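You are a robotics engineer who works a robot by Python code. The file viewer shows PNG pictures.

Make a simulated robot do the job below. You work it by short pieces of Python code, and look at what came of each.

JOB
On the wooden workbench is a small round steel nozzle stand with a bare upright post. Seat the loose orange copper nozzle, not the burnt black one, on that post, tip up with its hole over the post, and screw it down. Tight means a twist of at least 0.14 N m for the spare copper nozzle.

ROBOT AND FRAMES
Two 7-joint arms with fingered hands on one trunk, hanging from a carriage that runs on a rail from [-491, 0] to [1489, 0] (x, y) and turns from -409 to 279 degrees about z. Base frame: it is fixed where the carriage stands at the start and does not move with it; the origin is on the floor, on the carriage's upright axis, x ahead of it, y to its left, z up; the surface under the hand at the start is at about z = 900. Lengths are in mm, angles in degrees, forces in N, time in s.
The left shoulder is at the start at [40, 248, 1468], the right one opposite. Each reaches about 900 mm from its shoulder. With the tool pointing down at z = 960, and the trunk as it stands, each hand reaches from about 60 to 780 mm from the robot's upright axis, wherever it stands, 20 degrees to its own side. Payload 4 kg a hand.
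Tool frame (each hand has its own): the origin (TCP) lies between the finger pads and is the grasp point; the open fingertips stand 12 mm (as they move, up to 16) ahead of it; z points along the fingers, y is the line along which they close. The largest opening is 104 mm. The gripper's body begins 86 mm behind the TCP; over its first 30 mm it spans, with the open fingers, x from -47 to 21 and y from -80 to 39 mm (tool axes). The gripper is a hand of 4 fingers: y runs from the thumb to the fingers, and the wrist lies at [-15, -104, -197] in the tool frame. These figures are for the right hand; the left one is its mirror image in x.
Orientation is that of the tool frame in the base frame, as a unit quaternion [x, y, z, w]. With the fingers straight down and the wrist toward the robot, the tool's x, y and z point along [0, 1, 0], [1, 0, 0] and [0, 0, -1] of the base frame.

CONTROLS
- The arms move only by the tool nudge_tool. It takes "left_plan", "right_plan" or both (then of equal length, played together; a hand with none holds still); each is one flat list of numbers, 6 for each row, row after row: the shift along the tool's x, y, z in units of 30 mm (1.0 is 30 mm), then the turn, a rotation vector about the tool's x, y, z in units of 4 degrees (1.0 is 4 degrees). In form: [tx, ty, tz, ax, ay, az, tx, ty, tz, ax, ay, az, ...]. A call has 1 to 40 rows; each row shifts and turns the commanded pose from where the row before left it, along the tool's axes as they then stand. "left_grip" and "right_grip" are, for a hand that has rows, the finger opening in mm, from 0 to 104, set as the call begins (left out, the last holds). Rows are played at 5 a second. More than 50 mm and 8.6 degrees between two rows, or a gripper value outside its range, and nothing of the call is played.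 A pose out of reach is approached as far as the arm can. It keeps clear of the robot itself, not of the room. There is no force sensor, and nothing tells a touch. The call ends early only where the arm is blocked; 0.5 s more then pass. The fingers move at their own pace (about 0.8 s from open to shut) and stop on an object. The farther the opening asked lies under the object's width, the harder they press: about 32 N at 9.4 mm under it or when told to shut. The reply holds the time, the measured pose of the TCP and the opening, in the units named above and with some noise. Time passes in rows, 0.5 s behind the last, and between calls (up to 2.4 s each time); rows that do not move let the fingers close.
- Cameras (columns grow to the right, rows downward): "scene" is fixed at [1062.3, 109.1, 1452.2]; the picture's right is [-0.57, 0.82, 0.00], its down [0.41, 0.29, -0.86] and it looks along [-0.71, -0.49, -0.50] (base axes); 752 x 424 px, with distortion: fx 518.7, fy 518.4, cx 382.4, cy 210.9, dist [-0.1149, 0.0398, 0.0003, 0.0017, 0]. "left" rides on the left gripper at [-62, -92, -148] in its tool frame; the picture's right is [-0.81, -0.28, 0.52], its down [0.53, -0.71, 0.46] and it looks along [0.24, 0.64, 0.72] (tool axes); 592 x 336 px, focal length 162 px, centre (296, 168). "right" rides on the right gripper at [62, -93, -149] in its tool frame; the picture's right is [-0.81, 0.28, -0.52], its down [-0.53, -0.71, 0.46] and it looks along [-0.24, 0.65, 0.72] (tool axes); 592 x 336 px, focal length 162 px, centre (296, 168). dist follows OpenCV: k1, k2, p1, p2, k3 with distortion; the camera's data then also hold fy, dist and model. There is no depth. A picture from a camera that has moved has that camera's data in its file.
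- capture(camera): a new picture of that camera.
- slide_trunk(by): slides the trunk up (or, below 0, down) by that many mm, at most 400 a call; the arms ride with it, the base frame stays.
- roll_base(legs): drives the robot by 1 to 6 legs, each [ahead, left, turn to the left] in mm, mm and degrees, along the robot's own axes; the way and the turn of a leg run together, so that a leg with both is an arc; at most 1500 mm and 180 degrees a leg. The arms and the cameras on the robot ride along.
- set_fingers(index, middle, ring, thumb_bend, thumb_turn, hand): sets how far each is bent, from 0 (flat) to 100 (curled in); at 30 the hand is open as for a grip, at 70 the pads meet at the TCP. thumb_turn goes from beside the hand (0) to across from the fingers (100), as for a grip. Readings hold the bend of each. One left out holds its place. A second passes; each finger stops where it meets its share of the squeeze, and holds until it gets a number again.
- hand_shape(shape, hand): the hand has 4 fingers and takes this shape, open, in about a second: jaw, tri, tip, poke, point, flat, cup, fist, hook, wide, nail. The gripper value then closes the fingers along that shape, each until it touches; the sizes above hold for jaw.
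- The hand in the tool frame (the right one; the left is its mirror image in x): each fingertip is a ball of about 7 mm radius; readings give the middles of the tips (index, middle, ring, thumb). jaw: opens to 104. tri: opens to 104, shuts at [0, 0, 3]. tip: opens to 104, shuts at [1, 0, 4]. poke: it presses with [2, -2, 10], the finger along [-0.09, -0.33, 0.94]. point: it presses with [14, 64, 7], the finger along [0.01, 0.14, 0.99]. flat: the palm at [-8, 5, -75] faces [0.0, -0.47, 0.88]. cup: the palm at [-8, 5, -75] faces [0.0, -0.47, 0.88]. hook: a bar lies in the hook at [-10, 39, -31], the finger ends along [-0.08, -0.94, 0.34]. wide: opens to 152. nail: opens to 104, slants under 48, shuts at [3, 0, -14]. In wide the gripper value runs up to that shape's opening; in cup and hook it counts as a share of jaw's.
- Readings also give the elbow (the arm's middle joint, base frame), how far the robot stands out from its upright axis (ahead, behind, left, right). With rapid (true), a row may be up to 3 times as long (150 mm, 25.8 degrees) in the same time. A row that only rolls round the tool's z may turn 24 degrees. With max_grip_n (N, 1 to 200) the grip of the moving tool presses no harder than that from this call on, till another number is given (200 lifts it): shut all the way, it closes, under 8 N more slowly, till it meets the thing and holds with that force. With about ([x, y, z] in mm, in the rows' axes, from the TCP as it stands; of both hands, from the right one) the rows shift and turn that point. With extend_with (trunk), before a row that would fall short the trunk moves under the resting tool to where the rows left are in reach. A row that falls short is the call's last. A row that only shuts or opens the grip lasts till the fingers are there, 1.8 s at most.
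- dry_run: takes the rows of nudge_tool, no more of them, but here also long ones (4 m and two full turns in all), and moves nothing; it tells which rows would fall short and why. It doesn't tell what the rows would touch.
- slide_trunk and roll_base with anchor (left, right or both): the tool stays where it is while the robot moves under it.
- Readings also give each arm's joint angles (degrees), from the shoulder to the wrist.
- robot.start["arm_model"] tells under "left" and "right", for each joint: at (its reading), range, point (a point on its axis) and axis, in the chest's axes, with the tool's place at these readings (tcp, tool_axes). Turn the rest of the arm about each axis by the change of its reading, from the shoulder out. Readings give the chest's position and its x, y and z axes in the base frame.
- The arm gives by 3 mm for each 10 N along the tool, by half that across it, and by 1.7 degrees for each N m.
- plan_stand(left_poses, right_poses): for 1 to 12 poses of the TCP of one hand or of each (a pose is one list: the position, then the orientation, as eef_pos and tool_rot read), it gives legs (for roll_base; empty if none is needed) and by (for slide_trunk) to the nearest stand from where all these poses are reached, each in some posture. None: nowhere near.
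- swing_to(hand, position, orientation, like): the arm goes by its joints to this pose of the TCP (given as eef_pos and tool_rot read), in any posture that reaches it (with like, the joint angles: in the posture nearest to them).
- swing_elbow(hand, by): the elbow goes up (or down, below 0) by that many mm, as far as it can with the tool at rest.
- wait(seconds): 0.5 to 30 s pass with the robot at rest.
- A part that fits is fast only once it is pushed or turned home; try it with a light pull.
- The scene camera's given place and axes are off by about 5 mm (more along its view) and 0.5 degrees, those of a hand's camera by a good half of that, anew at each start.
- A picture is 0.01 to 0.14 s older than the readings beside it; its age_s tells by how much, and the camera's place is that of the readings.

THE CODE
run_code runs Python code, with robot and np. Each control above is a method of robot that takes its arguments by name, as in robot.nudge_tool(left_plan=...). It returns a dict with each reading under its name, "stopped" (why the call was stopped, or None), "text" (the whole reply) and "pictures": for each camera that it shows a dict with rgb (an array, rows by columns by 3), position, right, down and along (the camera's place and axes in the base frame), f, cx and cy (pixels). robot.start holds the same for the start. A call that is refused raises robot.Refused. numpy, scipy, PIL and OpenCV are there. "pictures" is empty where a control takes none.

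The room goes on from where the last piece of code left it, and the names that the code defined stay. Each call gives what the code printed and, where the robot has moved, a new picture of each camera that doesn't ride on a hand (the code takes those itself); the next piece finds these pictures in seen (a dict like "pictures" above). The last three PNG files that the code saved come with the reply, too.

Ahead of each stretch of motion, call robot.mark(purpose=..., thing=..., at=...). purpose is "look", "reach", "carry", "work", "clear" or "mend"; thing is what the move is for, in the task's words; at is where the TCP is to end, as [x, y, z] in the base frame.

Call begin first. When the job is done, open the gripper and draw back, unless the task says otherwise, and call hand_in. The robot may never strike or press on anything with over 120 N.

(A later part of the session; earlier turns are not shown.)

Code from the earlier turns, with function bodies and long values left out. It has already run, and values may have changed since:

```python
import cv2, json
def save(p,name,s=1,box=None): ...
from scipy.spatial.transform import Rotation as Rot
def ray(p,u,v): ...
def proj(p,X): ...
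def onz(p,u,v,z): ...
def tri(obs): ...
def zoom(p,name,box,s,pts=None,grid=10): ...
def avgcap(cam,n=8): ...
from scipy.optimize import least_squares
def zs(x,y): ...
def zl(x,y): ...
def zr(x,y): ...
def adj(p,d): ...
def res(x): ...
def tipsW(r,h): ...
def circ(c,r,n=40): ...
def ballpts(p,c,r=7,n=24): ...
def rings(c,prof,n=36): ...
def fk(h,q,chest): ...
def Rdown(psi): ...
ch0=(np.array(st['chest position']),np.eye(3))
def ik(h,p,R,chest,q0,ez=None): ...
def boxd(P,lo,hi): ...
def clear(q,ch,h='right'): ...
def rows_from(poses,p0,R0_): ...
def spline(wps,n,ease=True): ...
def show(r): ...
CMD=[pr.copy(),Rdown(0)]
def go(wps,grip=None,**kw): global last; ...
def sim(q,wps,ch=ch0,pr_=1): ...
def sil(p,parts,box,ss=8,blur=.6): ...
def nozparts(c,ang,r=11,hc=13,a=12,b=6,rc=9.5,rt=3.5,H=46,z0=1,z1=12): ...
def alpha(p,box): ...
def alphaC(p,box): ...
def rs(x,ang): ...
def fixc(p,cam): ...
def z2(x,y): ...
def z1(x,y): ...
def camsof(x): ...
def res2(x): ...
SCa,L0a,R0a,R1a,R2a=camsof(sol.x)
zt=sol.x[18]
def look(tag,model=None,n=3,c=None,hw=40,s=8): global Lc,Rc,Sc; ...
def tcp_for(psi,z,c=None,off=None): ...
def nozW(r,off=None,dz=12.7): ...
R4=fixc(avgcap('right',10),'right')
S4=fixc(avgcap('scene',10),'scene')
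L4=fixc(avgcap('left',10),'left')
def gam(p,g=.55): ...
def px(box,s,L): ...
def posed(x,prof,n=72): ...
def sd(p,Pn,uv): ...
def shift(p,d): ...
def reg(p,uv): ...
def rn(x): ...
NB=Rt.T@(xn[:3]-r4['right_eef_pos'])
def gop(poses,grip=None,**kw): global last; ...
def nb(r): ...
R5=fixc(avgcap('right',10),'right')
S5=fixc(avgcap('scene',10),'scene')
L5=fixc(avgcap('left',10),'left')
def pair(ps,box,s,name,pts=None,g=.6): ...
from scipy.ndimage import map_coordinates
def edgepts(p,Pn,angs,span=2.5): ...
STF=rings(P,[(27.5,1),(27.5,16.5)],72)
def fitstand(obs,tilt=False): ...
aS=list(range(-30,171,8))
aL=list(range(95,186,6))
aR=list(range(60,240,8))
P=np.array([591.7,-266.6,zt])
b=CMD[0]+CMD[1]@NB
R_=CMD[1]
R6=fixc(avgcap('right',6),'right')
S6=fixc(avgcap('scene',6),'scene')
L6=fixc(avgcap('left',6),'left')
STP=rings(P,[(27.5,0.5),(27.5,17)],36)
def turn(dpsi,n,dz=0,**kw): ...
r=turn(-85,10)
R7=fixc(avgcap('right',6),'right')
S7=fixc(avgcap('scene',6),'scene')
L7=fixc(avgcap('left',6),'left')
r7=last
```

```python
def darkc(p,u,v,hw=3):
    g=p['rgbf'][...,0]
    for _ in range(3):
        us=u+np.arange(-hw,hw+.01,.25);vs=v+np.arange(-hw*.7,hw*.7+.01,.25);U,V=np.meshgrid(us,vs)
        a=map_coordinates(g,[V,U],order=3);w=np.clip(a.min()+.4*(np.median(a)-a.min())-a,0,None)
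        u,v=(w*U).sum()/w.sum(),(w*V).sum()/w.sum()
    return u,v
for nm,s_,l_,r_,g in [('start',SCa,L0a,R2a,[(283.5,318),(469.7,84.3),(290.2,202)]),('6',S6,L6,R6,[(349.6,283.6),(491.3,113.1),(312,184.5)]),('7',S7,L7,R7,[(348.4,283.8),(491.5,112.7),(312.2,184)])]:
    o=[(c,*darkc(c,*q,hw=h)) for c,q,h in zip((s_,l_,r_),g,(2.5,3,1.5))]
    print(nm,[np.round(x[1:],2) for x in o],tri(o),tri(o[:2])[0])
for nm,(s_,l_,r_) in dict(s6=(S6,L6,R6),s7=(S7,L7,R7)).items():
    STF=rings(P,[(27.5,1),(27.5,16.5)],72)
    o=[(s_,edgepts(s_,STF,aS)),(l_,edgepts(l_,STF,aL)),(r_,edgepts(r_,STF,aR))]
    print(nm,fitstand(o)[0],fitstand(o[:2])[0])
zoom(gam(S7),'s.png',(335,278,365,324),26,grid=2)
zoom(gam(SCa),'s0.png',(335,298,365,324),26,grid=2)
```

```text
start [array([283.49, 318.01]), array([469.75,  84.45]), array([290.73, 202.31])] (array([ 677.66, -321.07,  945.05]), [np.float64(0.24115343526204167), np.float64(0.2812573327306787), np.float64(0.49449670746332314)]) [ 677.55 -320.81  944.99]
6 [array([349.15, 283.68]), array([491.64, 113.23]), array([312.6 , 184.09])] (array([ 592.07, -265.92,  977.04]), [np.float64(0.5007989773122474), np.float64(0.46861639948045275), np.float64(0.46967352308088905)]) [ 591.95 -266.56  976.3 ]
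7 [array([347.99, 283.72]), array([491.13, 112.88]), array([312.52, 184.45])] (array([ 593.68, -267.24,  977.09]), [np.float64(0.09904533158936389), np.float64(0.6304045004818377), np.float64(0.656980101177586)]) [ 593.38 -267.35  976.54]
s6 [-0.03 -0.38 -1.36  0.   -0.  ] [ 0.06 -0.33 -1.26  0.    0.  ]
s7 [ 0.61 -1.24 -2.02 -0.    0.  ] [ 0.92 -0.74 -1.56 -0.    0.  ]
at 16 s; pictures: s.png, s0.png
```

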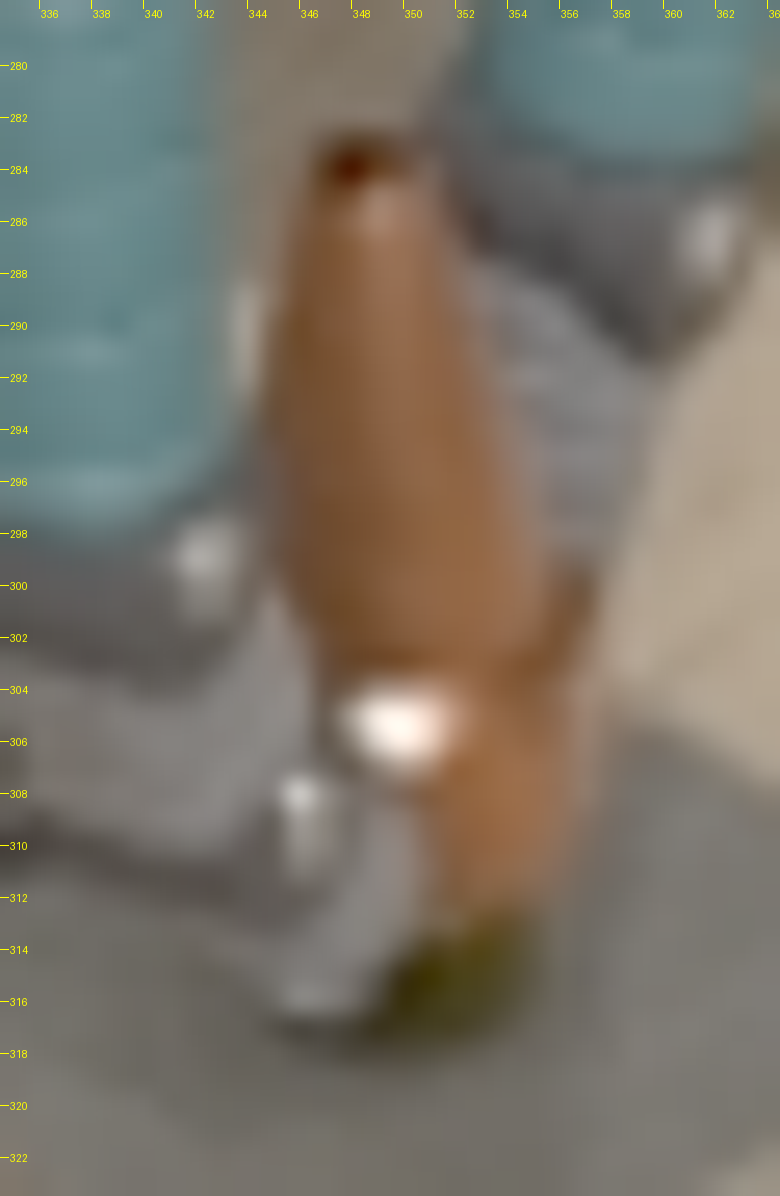

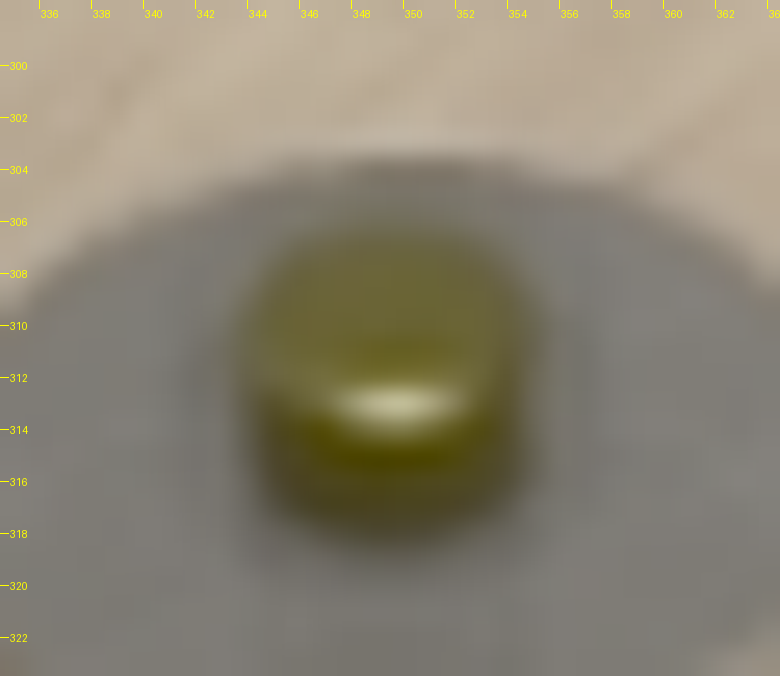

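```python
Rt7=Rot.from_quat(r7['right_tool_rot']).as_matrix();p7=np.array(r7['right_eef_pos'])
for nm,a,b in [('DIP',(346,309),(464,121.5)),('PIP',(342.5,299.3),(462.8,109)),('thumbIP',(362,286.7),(499.8,133))]:
    X,e=tri([(S7,*a),(L7,*b)]);print(nm,X,Rt7.T@(X-p7),np.round(e,1))
P=np.array([592.4,-267.4,zt])
def Rleft(az,alpha,roll=0):
    h=-np.array([np.cos(np.radians(az)),np.sin(np.radians(az)),0]);t=np.radians(28-alpha)
    z=h*np.sin(t)+np.array([0,0,-np.cos(t)]);y=h*np.cos(t)+np.array([0,0,np.sin(t)])
    R=np.c_[np.cross(y,z),y,z]
    return Rot.from_rotvec(h*np.radians(roll)).as_matrix()@R
pl=np.array(last['left_eef_pos']);Rl=Rot.from_quat(last['left_tool_rot']).as_matrix()
tipL=np.array([-2,105,-20.])
for az in (120,135,150):
  for al in (15,22):
    R=Rleft(az,al);c=P+[21*np.cos(np.radians(az)),21*np.sin(np.radians(az)),24]
    q,e,J=ik('left',c-R@tipL,R,ch0,np.array(last['left_joint angles']))
    d=robot.dry_run(left_plan=rows_from([(c+[0,0,40]-R@tipL,R),(c-R@tipL,R)],pl,Rl))
    print(az,al,c-R@tipL,q,round(e,1),J[3],J[5],'cam',c+R@(np.array([-62,-92,-148])-tipL),d['text'][:200])
```

```text
DIP [ 615.62 -255.12  950.26] [18.01 19.51 -7.47] [0.2 0.2]
PIP [ 623.62 -254.34  974.83] [ 20.21  28.   -31.78] [0.3 0.3]
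thumbIP [ 568.06 -261.21  957.12] [  7.93 -27.14 -15.75] [0.1 0.1]
120 15 [ 534.73 -163.51  879.81] [ 31.01 -15.17 -36.3   32.72  53.67 -26.54 -59.2 ] 0.0 [ 219.16  146.02 1217.1 ] [ 474.67  -29.54 1048.57] cam [ 419.57  -88.04 1003.32] every row is in reach
left fingertips at the last pose, as now bent (base frame): [[558.0, -216.0, 890.0], [573.0, -209.0, 889.0], [588.0, -200.0, 893.0], [506.0, -114.0, 865.0]]
120 22 [ 532.46 -159.59  892.05] [ 33.46 -13.27 -44.8   37.13  42.27 -32.52 -38.52] 0.0 [ 228.6   152.96 1221.34] [ 483.23  -44.36 1077.34] cam [ 425.29  -97.95 1029.63] every row is in reach
left fingertips at the last pose, as now bent (base frame): [[556.0, -213.0, 895.0], [571.0, -205.0, 894.0], [586.0, -197.0, 898.0], [503.0, -109.0, 884.0]]
135 15 [ 509.8  -181.97  879.81] [ 31.58  -7.87 -66.72  45.2    9.06 -19.43  23.09] 0.0 [ 215.67  176.07 1204.49] [ 417.12  -68.07 1048.53] cam [ 379.03 -138.89 1003.32] every row is in reach
left fingertips at the last pose, as now bent (base frame): [[546.0, -227.0, 890.0], [558.0, -216.0, 889.0], [570.0, -204.0, 893.0], [469.0, -142.0, 865.0]]
135 22 [ 506.6  -178.78  892.05] [ 31.24  -9.36 -61.11  47.84  15.04 -30.61  12.4 ] 0.0 [ 215.48  169.16 1206.36] [ 429.23  -80.19 1077.32] cam [ 387.13 -146.98 1029.63] every row is in reach
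left fingertips at the last pose, as now bent (base frame): [[543.0, -224.0, 895.0], [556.0, -213.0, 894.0], [568.0, -201.0, 898.0], [465.0, -137.0, 884.0]]
150 15 [ 490.51 -206.26  879.81] [ 25.54 -14.94 -61.77  43.72 -25.76 -29.47  55.76] 0.0 [ 184.3   138.66 1198.35] [ 371.52 -120.21 1048.54] cam [ 353.04 -198.49 1003.32] every row is in reach
left fingertips at the last pose, as now bent (base frame): [[537.0, -240.0, 890.0], [546.0, -226.0, 889.0], [555.0, -211.0, 893.0], [441.0, -178.0, 865.0]]
150 22 [ 486.59 -204.    892.05] [ 27.22 -15.16 -60.71  46.73 -11.69 -37.41  43.  ] 0.0 [ 192.44  137.77 1203.25] [ 386.34 -128.78 1077.32] cam [ 362.95 -204.21 1029.63] every row is in reach
left fingertips at the last pose, as now bent (base frame): [[533.0, -238.0, 895.0], [543.0, -224.0, 894.0], [552.0, -210.0, 899.0], [435.0, -175.0, 884.0]]
at 16 s; pictures: scene
```

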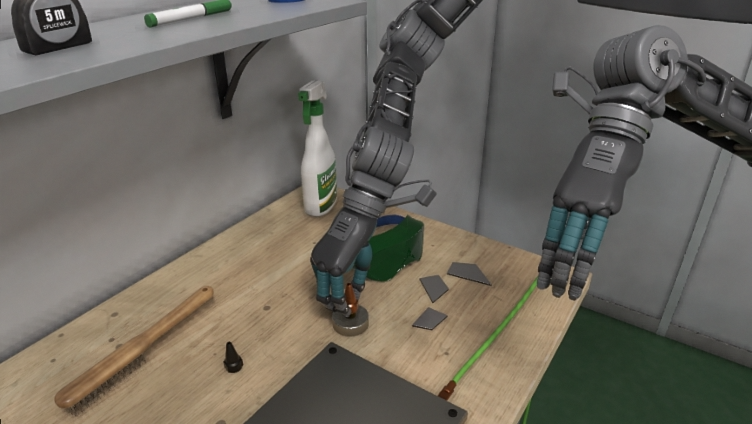

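```python
robot.mark(purpose='reach',thing='nozzle stand',at=[520,-168,896])
r=robot.hand_shape(shape='flat',hand='left');last=r
for k in ['left_eef_pos','left_tool_rot','left_bend','left_fingertips','left_gripper_width','right_eef_pos','right_fingertips']:print(k,r[k])
S8=fixc(avgcap('scene',3),'scene');L8=fixc(avgcap('left',3),'left')
zoom(S8,'s.png',(440,150,700,400),4,np.vstack([ballpts(S8,c) for c in tipsW(r,'left')]),grid=20)
zoom(L8,'l.png',(0,0,592,336),2,np.vstack([ballpts(L8,c) for c in tipsW(r,'left')]),grid=50)
```

```text
left_eef_pos [550.4, 15.4, 1116.6]
left_tool_rot [0.707, 0.707, 0.001, 0.0]
left_bend [2.0, 2.0, 3.0, 32.0, 7.0]
left_fingertips [[-12.3, 93.1, -19.7], [11.0, 103.8, -17.2], [31.6, 95.5, -20.2], [-49.1, 51.7, -44.6]]
left_gripper_width 0.0
right_eef_pos [594.8, -270.6, 941.8]
right_fingertips [[9.3, 12.8, 3.0], [-8.6, 8.9, 2.8], [-25.0, -5.3, -65.5], [-1.0, -17.0, 1.6]]
at 17 s; pictures: scene, s.png, l.png
```

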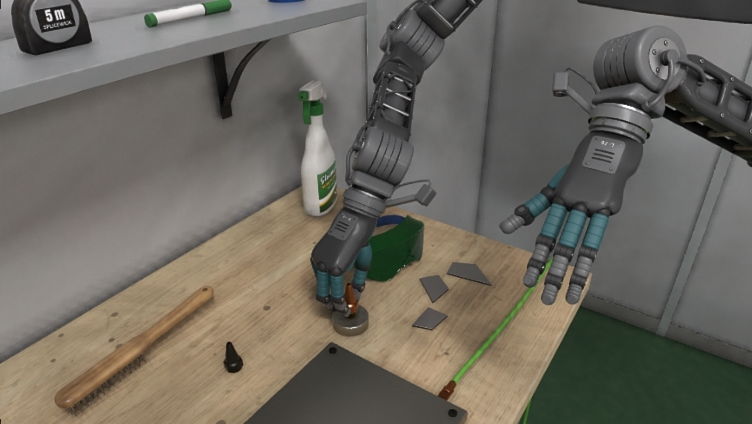

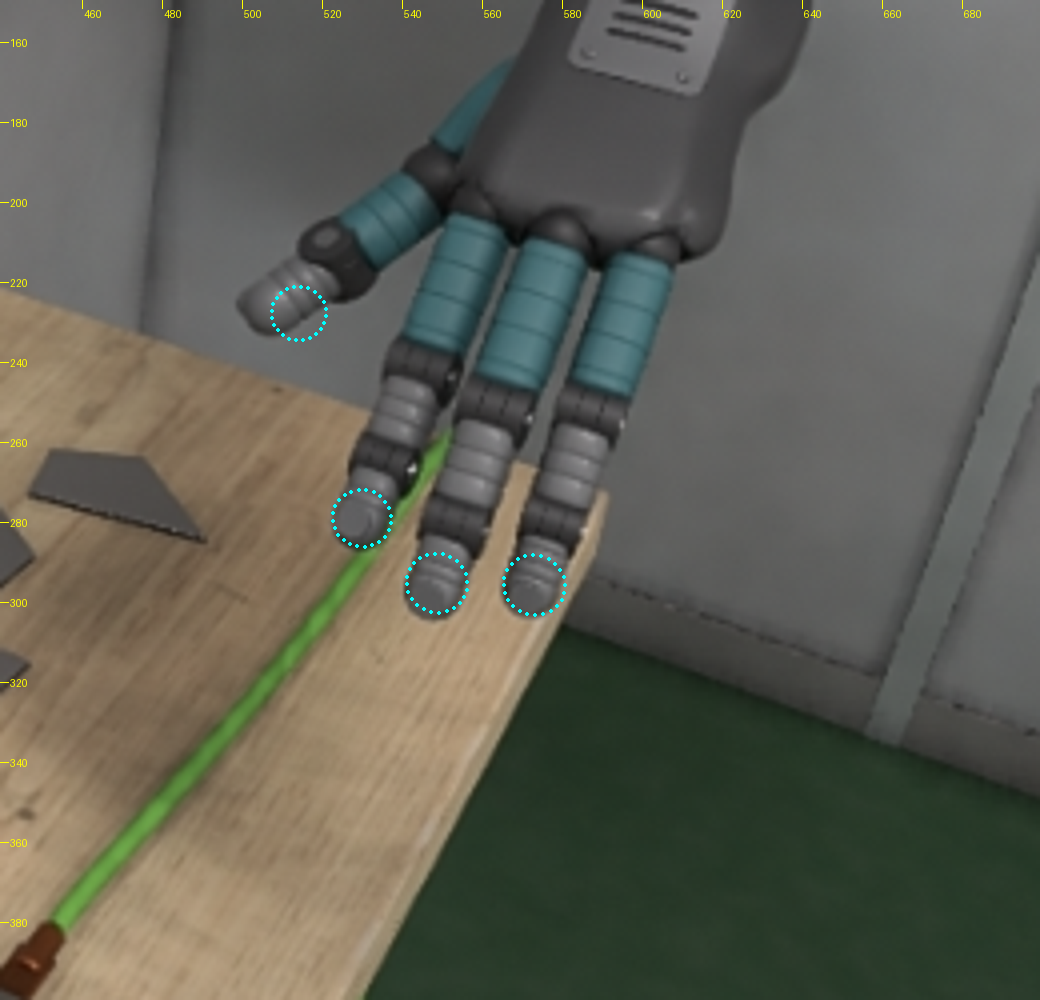

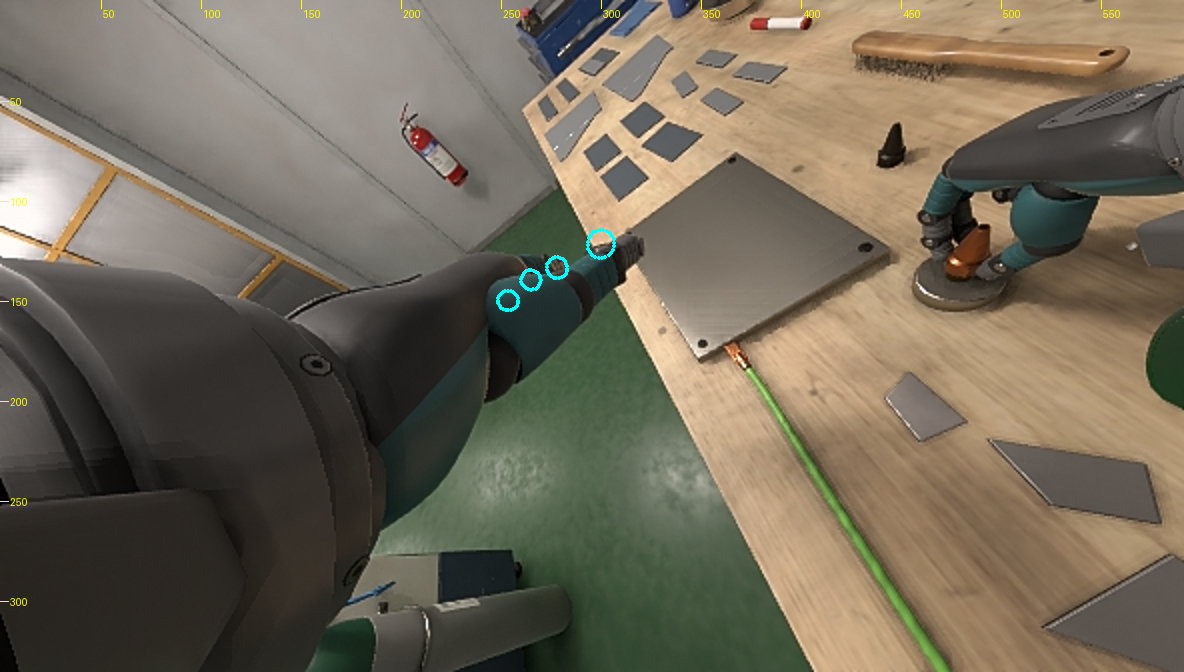

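```python
from scipy.spatial.transform import Slerp
TL=np.array(last['left_fingertips']);midL=TL[:2].mean(0)
RL=Rleft(135,24,-3)
w=(TL-midL)@RL.T;print('tips rel',w)
if abs(w[0,2]-w[1,2])>abs(((TL-midL)@Rleft(135,24,3).T)[[0,1],2]@[1,-1]):RL=Rleft(135,24,3)
w=(TL-midL)@RL.T;print('tips rel',w)
e=(w[1]-w[0])[:2];half=np.linalg.norm(e)/2;bis=np.array([e[1],-e[0]])/2/half
along=np.sqrt(22.5**2-half**2);print(bis,half,along)
ZT=917.0
cL=np.r_[P[:2]-bis*along,ZT+7]
hd=RL[:,1]*[1,1,0];hd/=np.linalg.norm(hd)
pl=np.array([550.1,15.7,1116.5]);Rl=Rdown(0)
m0=pl+Rl@midL
way=np.array([[*m0,0],[612,-85,1045,0],[574,-175,965,0],[*(cL-hd*22+[0,0,9]),0],[*(cL-hd*1.0+[0,0,3.5]),0]])
pth=spline(way,14)[:,:3]
sl=Slerp([0,1],Rot.from_matrix([Rl,RL]))
posesL=[]
for i,c in enumerate(pth):
    R_=sl(min(1,(i+1)/10)).as_matrix();posesL.append((c-R_@midL,R_))
print(pth)
rowsL=rows_from(posesL,pl,Rl);print(np.abs(np.array(rowsL).reshape(-1,6)).max(0),np.linalg.norm(np.array(rowsL).reshape(-1,6)[:,:3],axis=1).max()*30)
print(robot.dry_run(left_plan=rowsL)['text'])
# clearance of left hand to the right hand's camera and body
def handpts(p,R,left):
    s=-1 if left else 1;t=np.linspace(0,1,8)[:,None]
    A=lambda a,b,r:[(p+R@(x*[s,1,1]),r) for x in np.array(a)+(np.array(b)-np.array(a))*t]
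    return A([-10,25,-70],[-15,-104,-197],45)+A([62,-93,-149],[20,-100,-170],25)
hr=handpts(np.array(last['right_eef_pos']),Rt7,False)
print([round(min(np.linalg.norm(a-b)-ra-rb for a,ra in handpts(*ps,True) for b,rb in hr)) for ps in posesL])
print(posesL[-1][0])
```

```text
tips rel [[-12.03  -4.36   1.48]
 [ 12.03   4.36  -1.48]
 [ 20.66  25.    -0.15]
 [-67.63   0.9   25.33]]
tips rel [[-12.09  -4.42   0.26]
 [ 12.09   4.42  -0.26]
 [ 20.55  24.88   3.23]
 [-69.32  -0.79  20.26]]
[ 0.34 -0.94] 12.877826356715076 18.450246294461614
[[ 644.67    3.71 1125.17]
 [ 639.6   -11.04 1112.39]
 [ 633.49  -28.51 1097.1 ]
 [ 626.48  -47.95 1079.76]
 [ 618.67  -68.51 1060.82]
 [ 610.17  -89.33 1040.73]
 [ 601.12 -110.01 1020.07]
 [ 591.71 -131.25  999.68]
 [ 582.21 -153.78  980.42]
 [ 572.9  -178.    963.02]
 [ 565.81 -202.61  948.38]
 [ 565.88 -223.75  937.68]
 [ 574.26 -239.11  931.18]
 [ 585.36 -249.36  927.5 ]]
[0.77 0.54 0.7  0.12 0.03 1.13] 29.504564052167858
every row is in reach
left fingertips at the last pose, as now bent (base frame): [[573.0, -254.0, 928.0], [598.0, -245.0, 927.0], [606.0, -224.0, 932.0], [517.0, -250.0, 948.0]]
[180, 166, 149, 131, 112, 94, 79, 66, 57, 49, 39, 31, 23, 17]
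[ 518.22 -179.43  902.3 ]
at 17 s; pictures: scene
```

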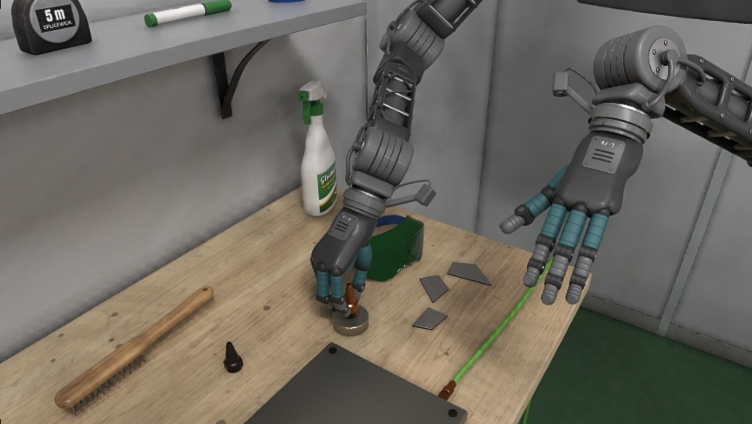

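```python
CML=[pl.copy(),Rl]
def gol(poses,**kw):
    global last
    last=robot.nudge_tool(left_plan=rows_from(poses,*CML),**kw);CML[0],CML[1]=np.array(poses[-1][0],float),poses[-1][1]
    return last
def showl(r):
    for k in ['stopped','time','left_eef_pos','left_bend','left_fingertips','right_eef_pos','right_fingertips']:print(k,r[k])
    T=tipsW(r,'left')[:2];print('cmd',CML[0],'tips',T,'radius',np.linalg.norm(T[:,:2]-P[:2],axis=1))
robot.mark(purpose='reach',thing='nozzle stand',at=[float(x) for x in posesL[-1][0]])
r=gol(posesL);showl(r)
STP=rings(P,[(27.5,0.5),(27.5,17)],36)
look('a',np.vstack([STP,tipsW(r,'left')]),hw=45,s=7)
save(Lc,'l.png',2)
```

```text
stopped None
time 20.1
left_eef_pos [518.7, -179.2, 902.7]
left_bend [1.0, 0.0, 0.0, 71.0, 0.0]
left_fingertips [[-10.8, 92.6, -20.5], [10.1, 105.5, -18.6], [33.1, 97.6, -24.0], [-40.5, 56.0, -47.0]]
right_eef_pos [594.7, -271.6, 941.6]
right_fingertips [[7.8, 11.6, 2.1], [-9.3, 8.1, 2.4], [-25.0, -5.3, -65.5], [0.9, -16.9, 1.8]]
cmd [ 518.22 -179.43  902.3 ] tips [[ 574.48 -252.02  929.13]
 [ 598.46 -246.39  929.21]] radius [23.62 21.87]
at 20 s; pictures: scene, a.png, l.png
```

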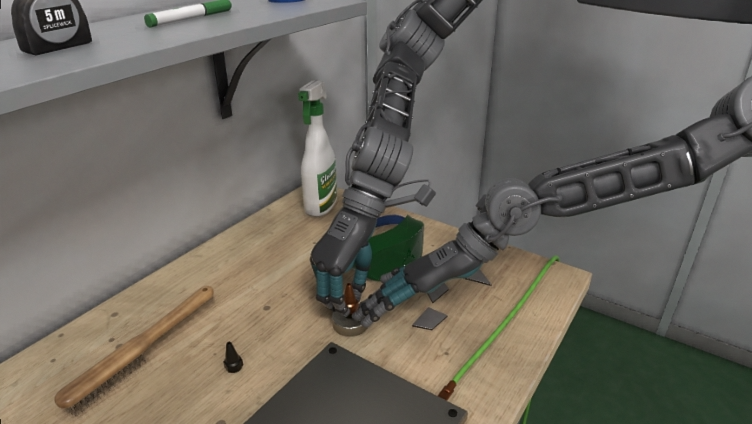

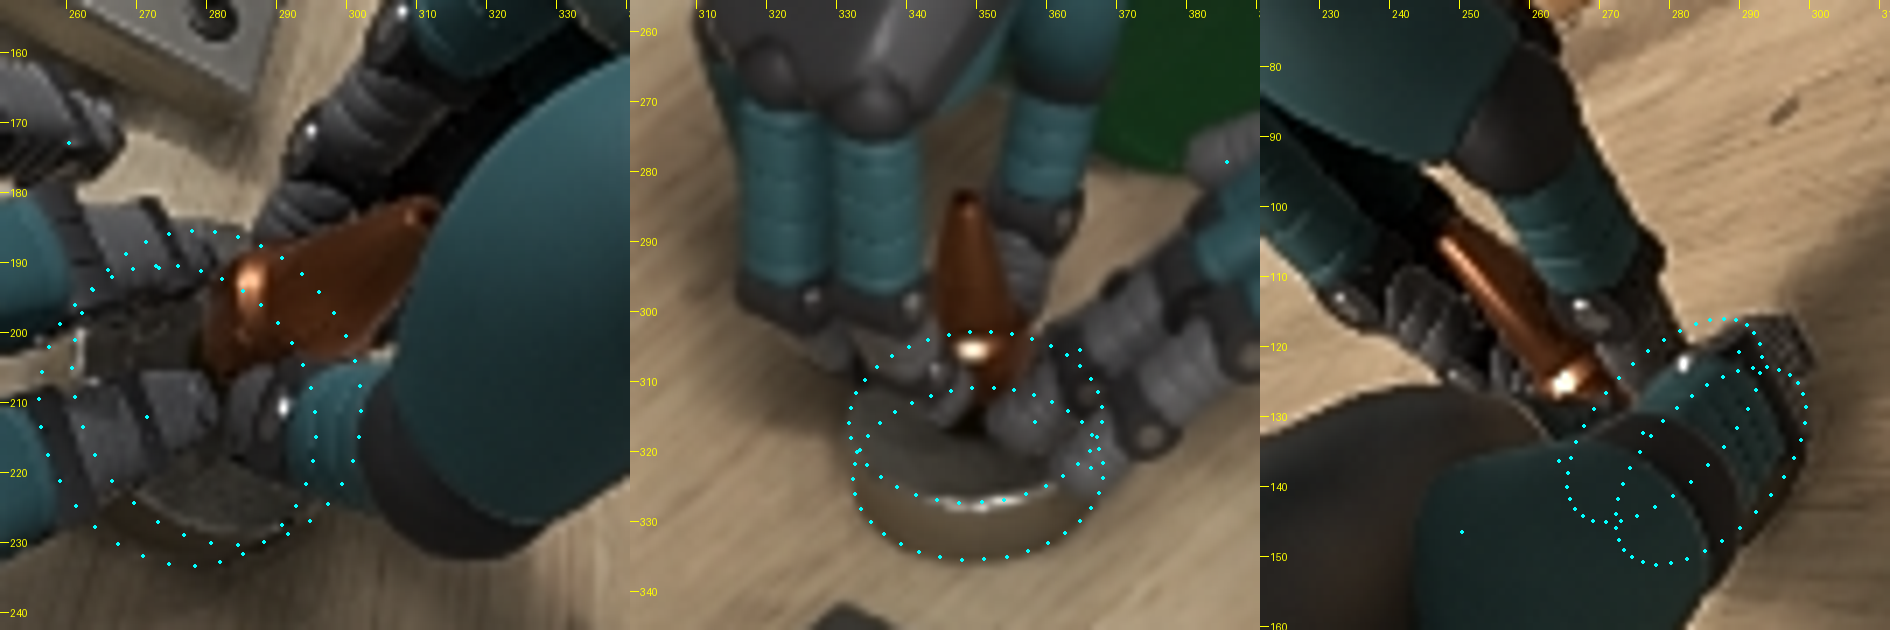

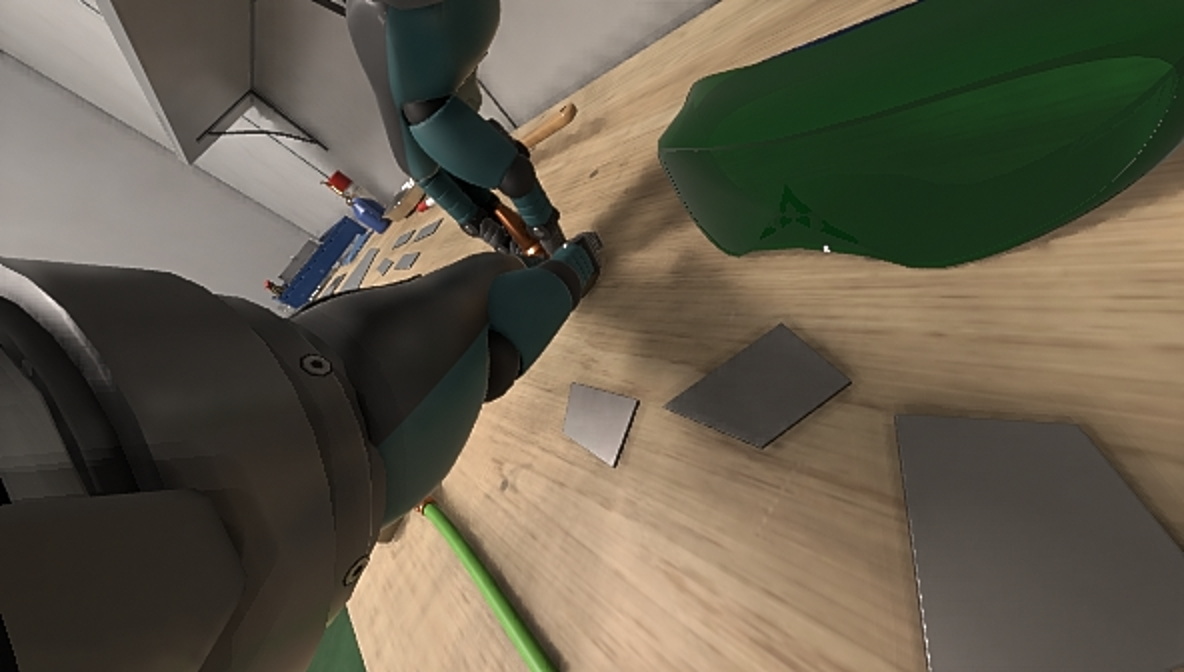

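```python
R9=fixc(avgcap('right',8),'right');S9=fixc(avgcap('scene',8),'scene');L9=fixc(avgcap('left',8),'left');r9=last
def standxy(s_):
    STF=rings(P,[(27.5,1),(27.5,16.5)],72);uv=edgepts(s_,STF,list(range(25,171,6)))
    def f(y):return sd(s_,rings(P+[y[0]-10,y[1]-10,0],[(27.5,1),(27.5,16.5)],72),uv)/.2
    s=least_squares(f,[10,10.],diff_step=.005,loss='soft_l1');return P[:2]+s.x-10
for nm,s_ in dict(s0=SCa,s6=S6,s7=S7,s9=S9).items():print(nm,standxy(s_))
print(darkc(S9,348,283.7,2.5),darkc(S7,348,283.7,2.5))
pair([S7,S9],(326,272,382,342),13,'s.png',STP)
pair([R7,R9],(252,172,322,238),13,'r.png',np.vstack([STP,tipsW(r9,'left')]))
```

```text
s0 [ 594.6  -266.25]
s6 [ 592.94 -266.3 ]
s7 [ 593.93 -266.09]
s9 [ 594.12 -266.04]
(np.float64(347.9340803498012), np.float64(283.79396124683376)) (np.float64(347.9880449927232), np.float64(283.7235540534463))
at 20 s; pictures: s.png, r.png
```

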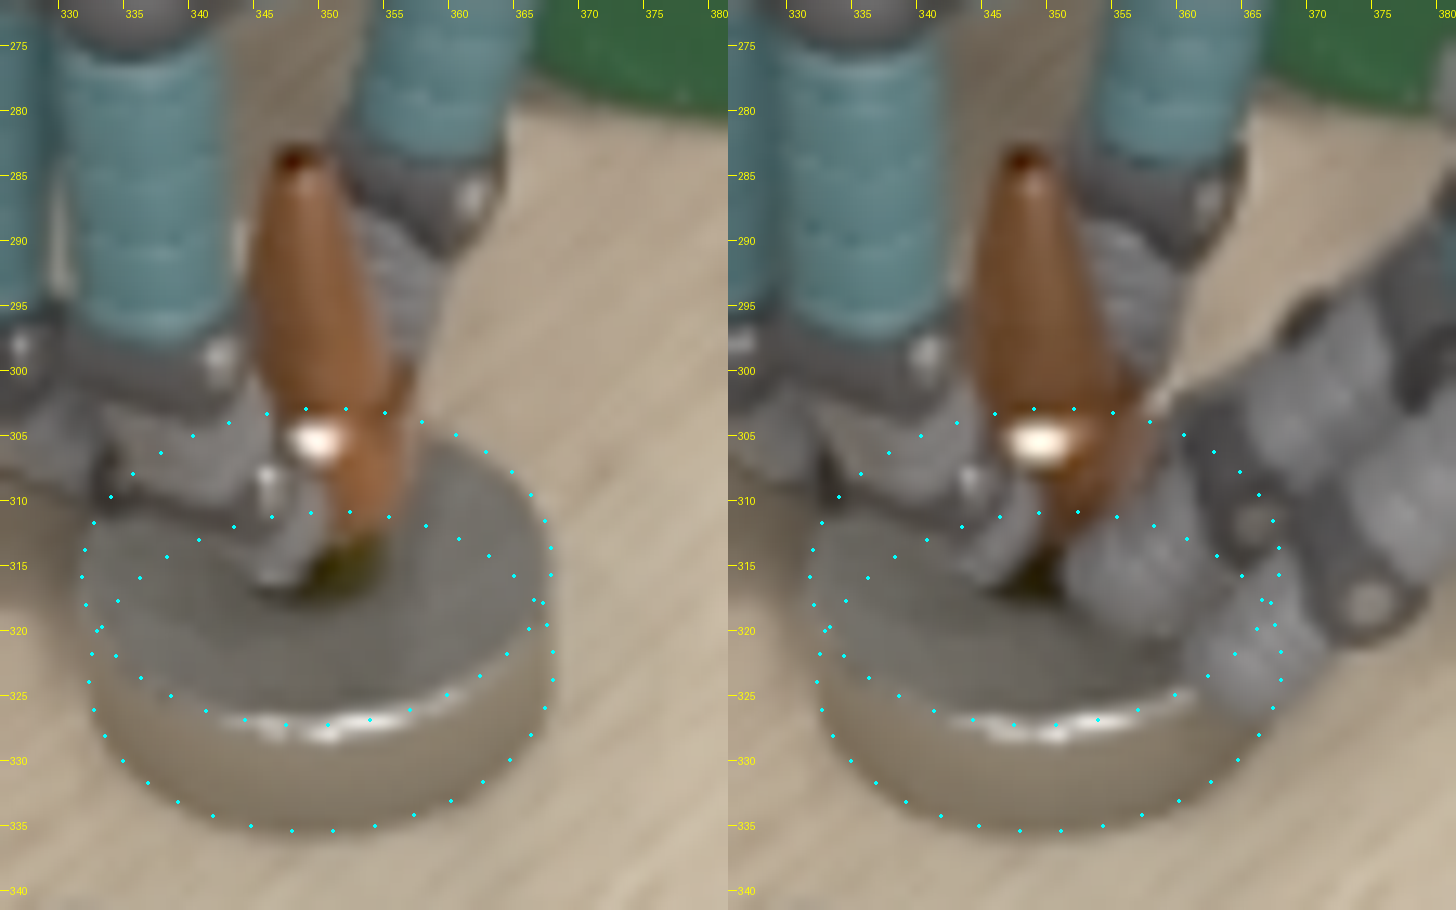

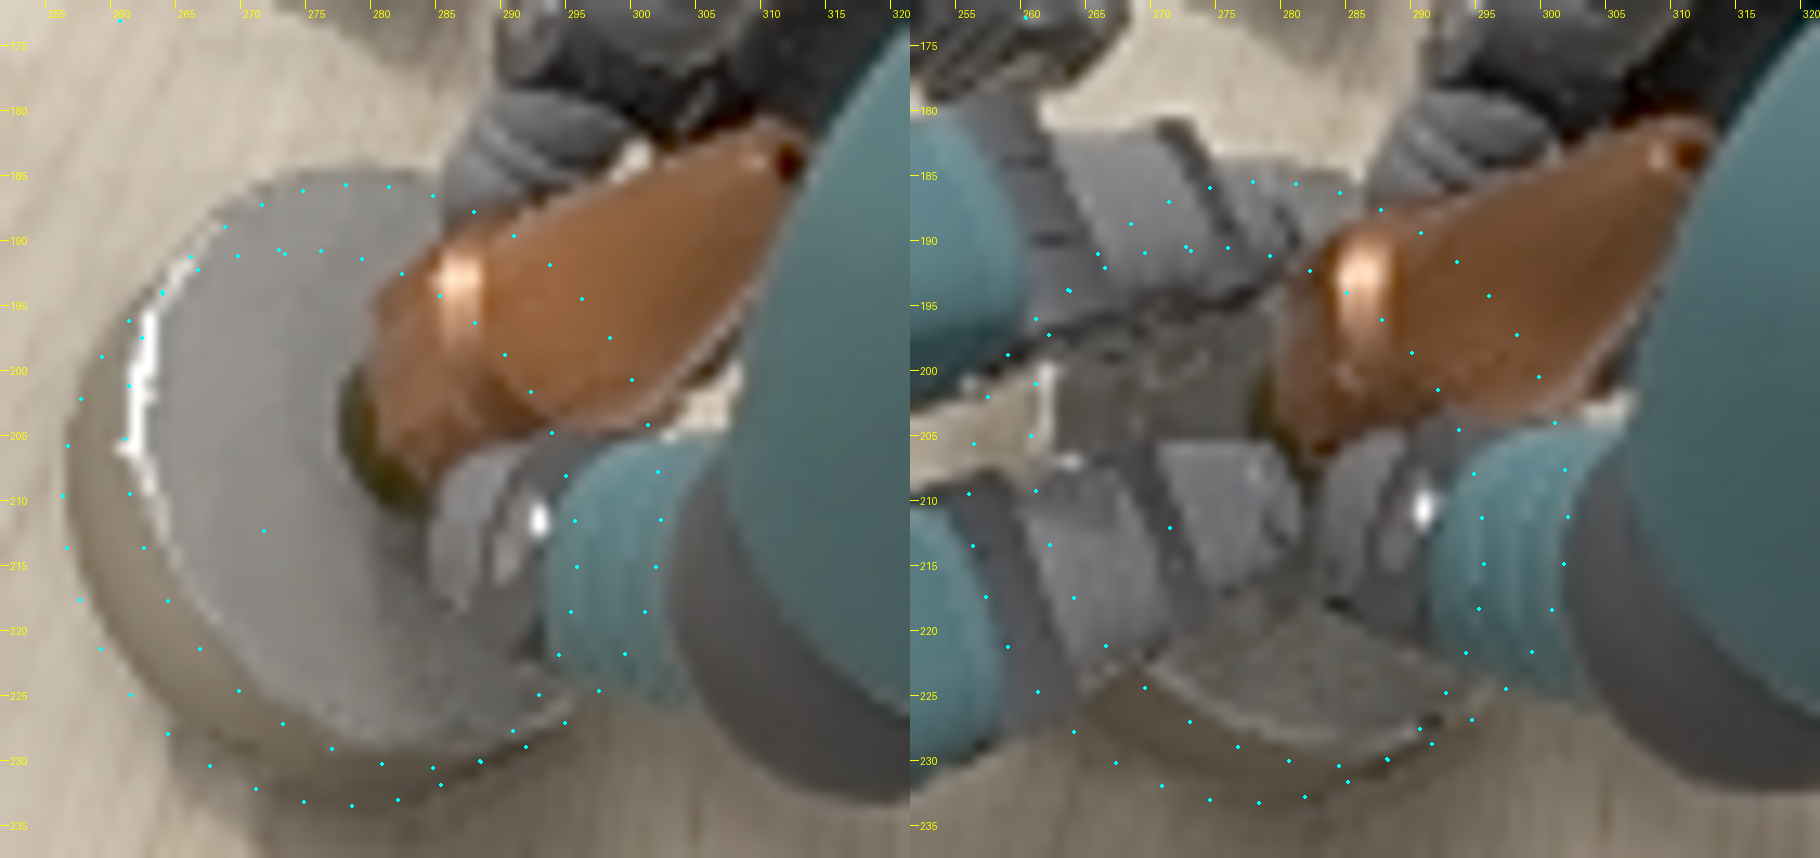

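```python
P=np.array([592.7,-266.7,zt])
robot.mark(purpose='work',thing='nozzle stand',at=[519,-176,891])
p0=CML[0].copy()
r=gol([(p0+[1.4,2.2,-3],RL),(p0+[1.2,2.4,-7],RL),(p0+np.array([1.4,2.2,-11])-hd*1.2,RL)])
showl(r)
look('a',np.vstack([rings(P,[(27.5,0.5),(27.5,17)],36),tipsW(r,'left')]),hw=35,s=9)
print(standxy(Sc),darkc(Sc,348,283.7,2.5))
```

```text
stopped None
time 21.2
left_eef_pos [520.6, -177.5, 895.2]
left_bend [0.0, 0.0, 0.0, 71.0, 0.0]
left_fingertips [[-10.5, 95.0, -22.8], [9.4, 106.4, -20.8], [33.1, 97.6, -24.0], [-40.5, 56.0, -47.0]]
right_eef_pos [594.9, -271.4, 941.6]
right_fingertips [[7.8, 11.6, 2.1], [-9.2, 8.3, 2.8], [-25.0, -5.3, -65.5], [0.9, -16.9, 1.8]]
cmd [ 518.77 -176.38  891.3 ] tips [[ 577.75 -251.65  925.05]
 [ 600.   -245.71  924.95]] radius [21.21 22.22]
[ 594.48 -266.24] (np.float64(348.0508834901652), np.float64(283.846994319535))
at 21 s; pictures: scene, a.png
```

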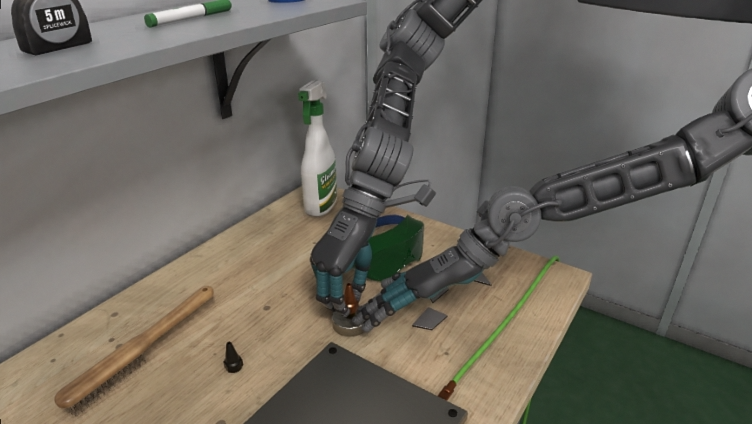

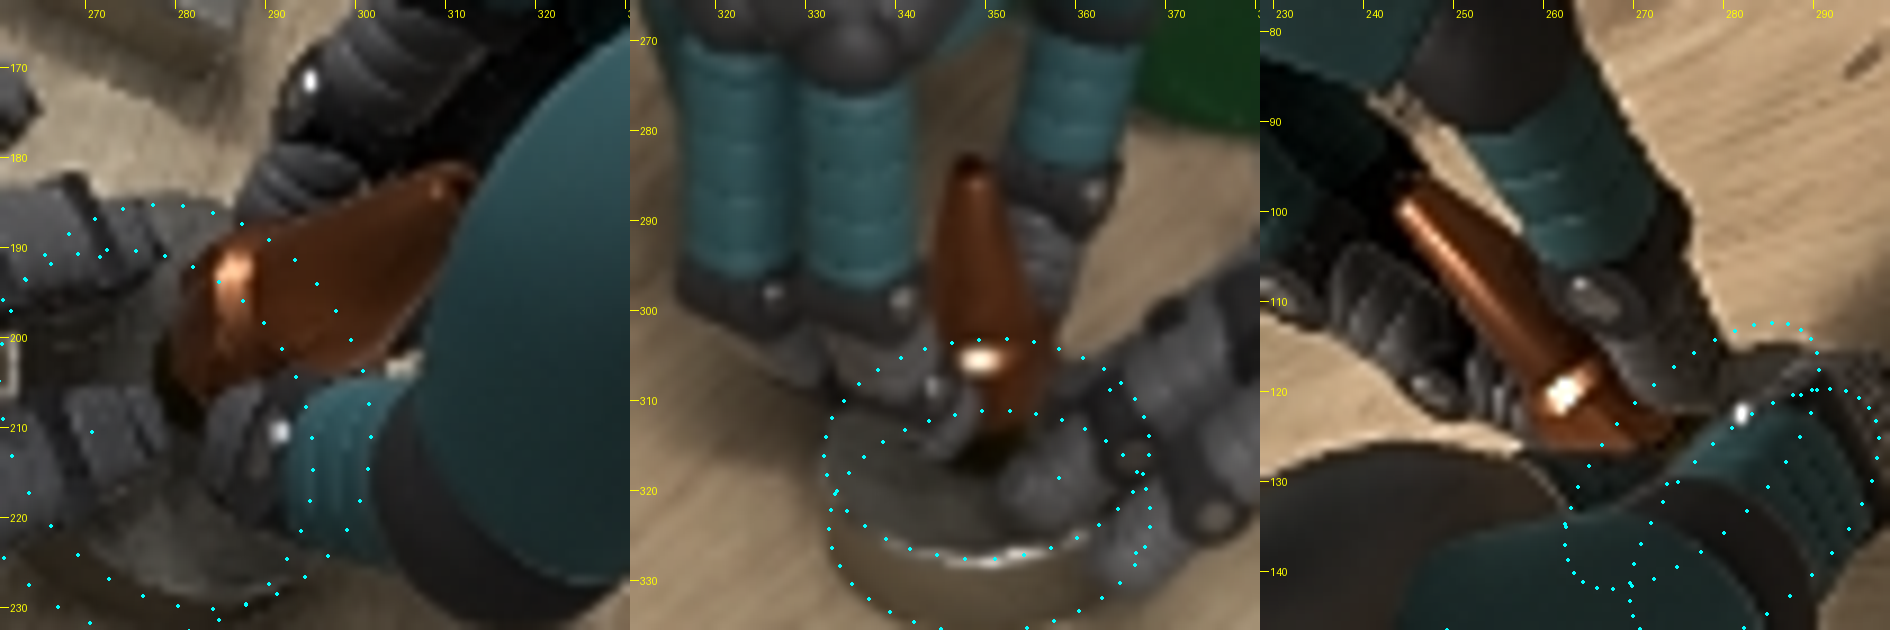

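```python
def turnposes(dpsi,n,dz=0,dxy=(0,0)):
    b=CMD[0]+CMD[1]@NB;R0_=CMD[1];poses=[]
    for i in range(1,n+1):
        R_=Rot.from_rotvec([0,0,np.radians(dpsi*i/n)]).as_matrix()@R0_
        poses.append((b+np.r_[dxy,dz]*i/n-R_@NB,R_))
    return poses
ps=turnposes(-85,10)
d=robot.dry_run(right_plan=rows_from(ps,*CMD));print(d['text'])
if 'every row' in d['text']:
    robot.mark(purpose='work',thing='copper nozzle',at=[float(x) for x in ps[-1][0]])
    r=gop(ps);show(r);showl(r);print('cmd bottom',CMD[0]+CMD[1]@NB,'actual',nb(r))
    look('a',None,n=6,hw=35,s=9);R10,S10,L10,r10=Rc,Sc,Lc,r
    print(standxy(Sc),darkc(Sc,348,284,2.5))
```

```text
every row is in reach
right fingertips at the last pose, as now bent (base frame): [[597.0, -280.0, 934.0], [580.0, -276.0, 934.0], [563.0, -262.0, 1001.0], [590.0, -251.0, 935.0]]
stopped None
time 23.7
right_eef_pos [590.0, -269.2, 940.4]
right_tool_rot [1.0, 0.005, 0.009, 0.01]
right_gripper_width 12.6
right_bend [68.0, 68.0, 100.0, 62.0, 100.0]
right_fingertips [[9.6, 10.5, 3.5], [-8.5, 9.8, 3.9], [-25.0, -5.3, -65.5], [-6.0, -14.6, -0.4]]
right_joint angles [33.5, 5.4, -28.7, 53.2, -16.5, -94.3, 110.3]
right_elbow [243.2, -262.9, 1215.4]
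chest position [0.6, -0.1, 1469.3]
left_eef_pos [525.2, -174.4, 893.1]
psi -89.43734877479432 z [  18.1   -19.91 -999.64]
stopped None
time 23.7
left_eef_pos [525.2, -174.4, 893.1]
left_bend [1.0, 0.0, 0.0, 71.0, 0.0]
left_fingertips [[-9.9, 96.1, -24.0], [9.4, 106.4, -20.8], [33.1, 97.6, -24.0], [-40.5, 56.0, -47.0]]
right_eef_pos [590.0, -269.2, 940.4]
right_fingertips [[9.6, 10.5, 3.5], [-8.5, 9.8, 3.9], [-25.0, -5.3, -65.5], [-6.0, -14.6, -0.4]]
cmd [ 518.77 -176.38  891.3 ] tips [[ 584.91 -247.96  923.64]
 [ 605.94 -241.29  922.24]] radius [20.29 28.66]
cmd bottom [ 591.99 -266.67  924.74] actual [ 592.31 -267.77  927.64]
[ 594.11 -266.8 ] (np.float64(348.1633379573022), np.float64(283.65401777342043))
at 24 s; pictures: scene, a.png
```

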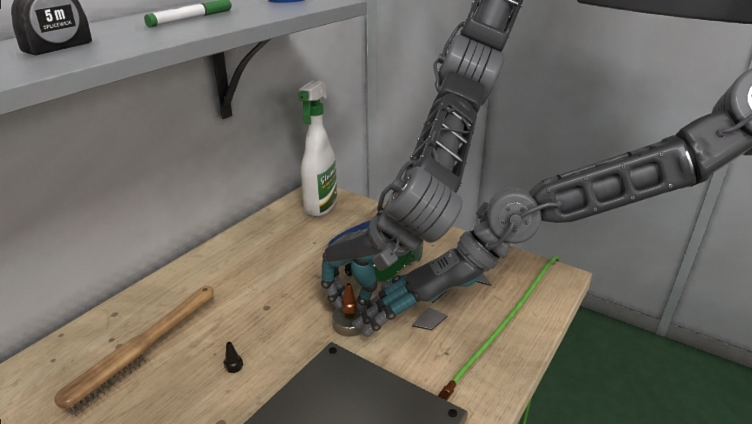

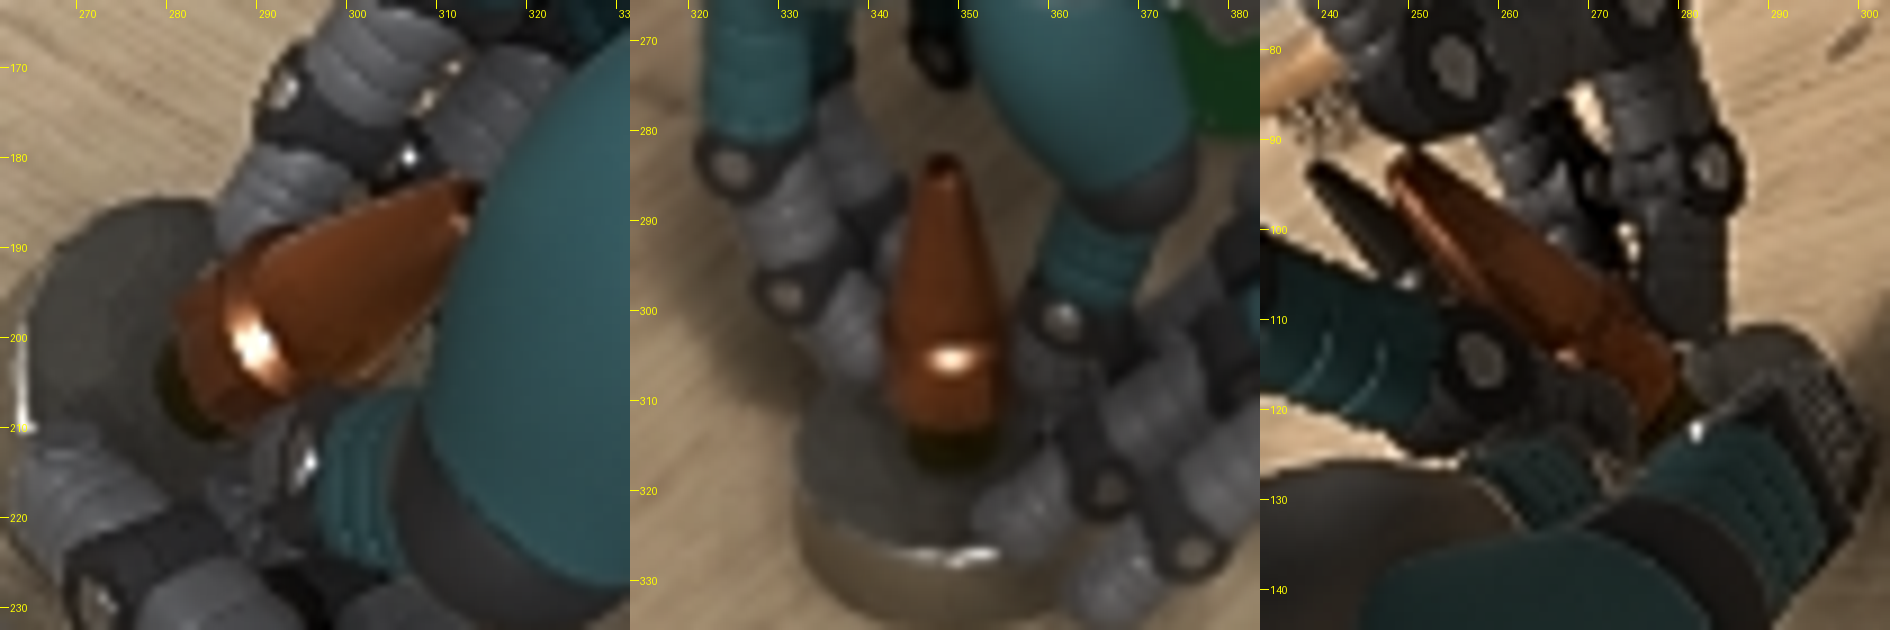

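```python
print(r10['text'])
def allballs(p,r):return np.vstack([ballpts(p,c,n=16) for c in np.vstack([tipsW(r,'right')[[0,1,3]],tipsW(r,'left')[:2]])])
zoom(gam(S10,.5),'s.png',(322,274,386,340),17,allballs(S10,r10),grid=5)
zoom(gam(L10,.45),'l.png',(236,82,304,140),17,allballs(L10,r10),grid=5)
zoom(gam(R10,.5),'r.png',(258,172,322,240),16,allballs(R10,r10),grid=5)
print(tipsW(r10,'right'),tipsW(r10,'left'))
Re=Rot.from_quat(r10['left_tool_rot']).as_matrix();print(np.degrees(Rot.from_matrix(Re@RL.T).as_rotvec()))
```

```text
time: 23.7
left_eef_pos: [525.2, -174.4, 893.1]
left_tool_rot: [0.92, 0.39, 0.039, 0.024]
left_gripper_width: 96.1
left_shape: flat
left_bend: [1.0, 0.0, 0.0, 71.0, 0.0]
left_fingertips: [[-9.9, 96.1, -24.0], [9.4, 106.4, -20.8], [33.1, 97.6, -24.0], [-40.5, 56.0, -47.0]]
left_joint angles: [41.5, -8.7, -79.9, 43.8, 20.2, -29.8, 28.6]
left_elbow: [255.6, 169.7, 1237.6]
right_eef_pos: [590.0, -269.2, 940.4]
right_tool_rot: [1.0, 0.005, 0.009, 0.01]
right_gripper_width: 12.6
right_shape: tri
right_bend: [68.0, 68.0, 100.0, 62.0, 100.0]
right_fingertips: [[9.6, 10.5, 3.5], [-8.5, 9.8, 3.9], [-25.0, -5.3, -65.5], [-6.0, -14.6, -0.4]]
right_joint angles: [33.5, 5.4, -28.7, 53.2, -16.5, -94.3, 110.3]
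right_elbow: [243.2, -262.9, 1215.4]
right joints allow a turn about the tool's z of: [30.0, -190.0]
trunk travel left (down, up): [-590.0, 173.0]
robot x, y, heading: [0.4, -3.1, 0.0]
stands out: [666.0, 94.0, 312.0, 338.0]
chest position: [0.6, -0.1, 1469.3]
chest axes: [[1.0, 0.0, 0.0012], [0.0, 1.0, -0.0002], [-0.0012, 0.0002, 1.0]]
[[ 599.76 -279.67  937.28]
 [ 581.67 -279.16  936.55]
 [ 563.77 -262.85 1005.32]
 [ 583.85 -254.66  940.4 ]] [[ 584.91 -247.96  923.64]
 [ 605.94 -241.29  922.24]
 [ 615.78 -218.09  926.03]
 [ 532.94 -241.79  941.93]]
[-0.17 -0.23  1.04]
at 24 s; pictures: s.png, l.png, r.png
```

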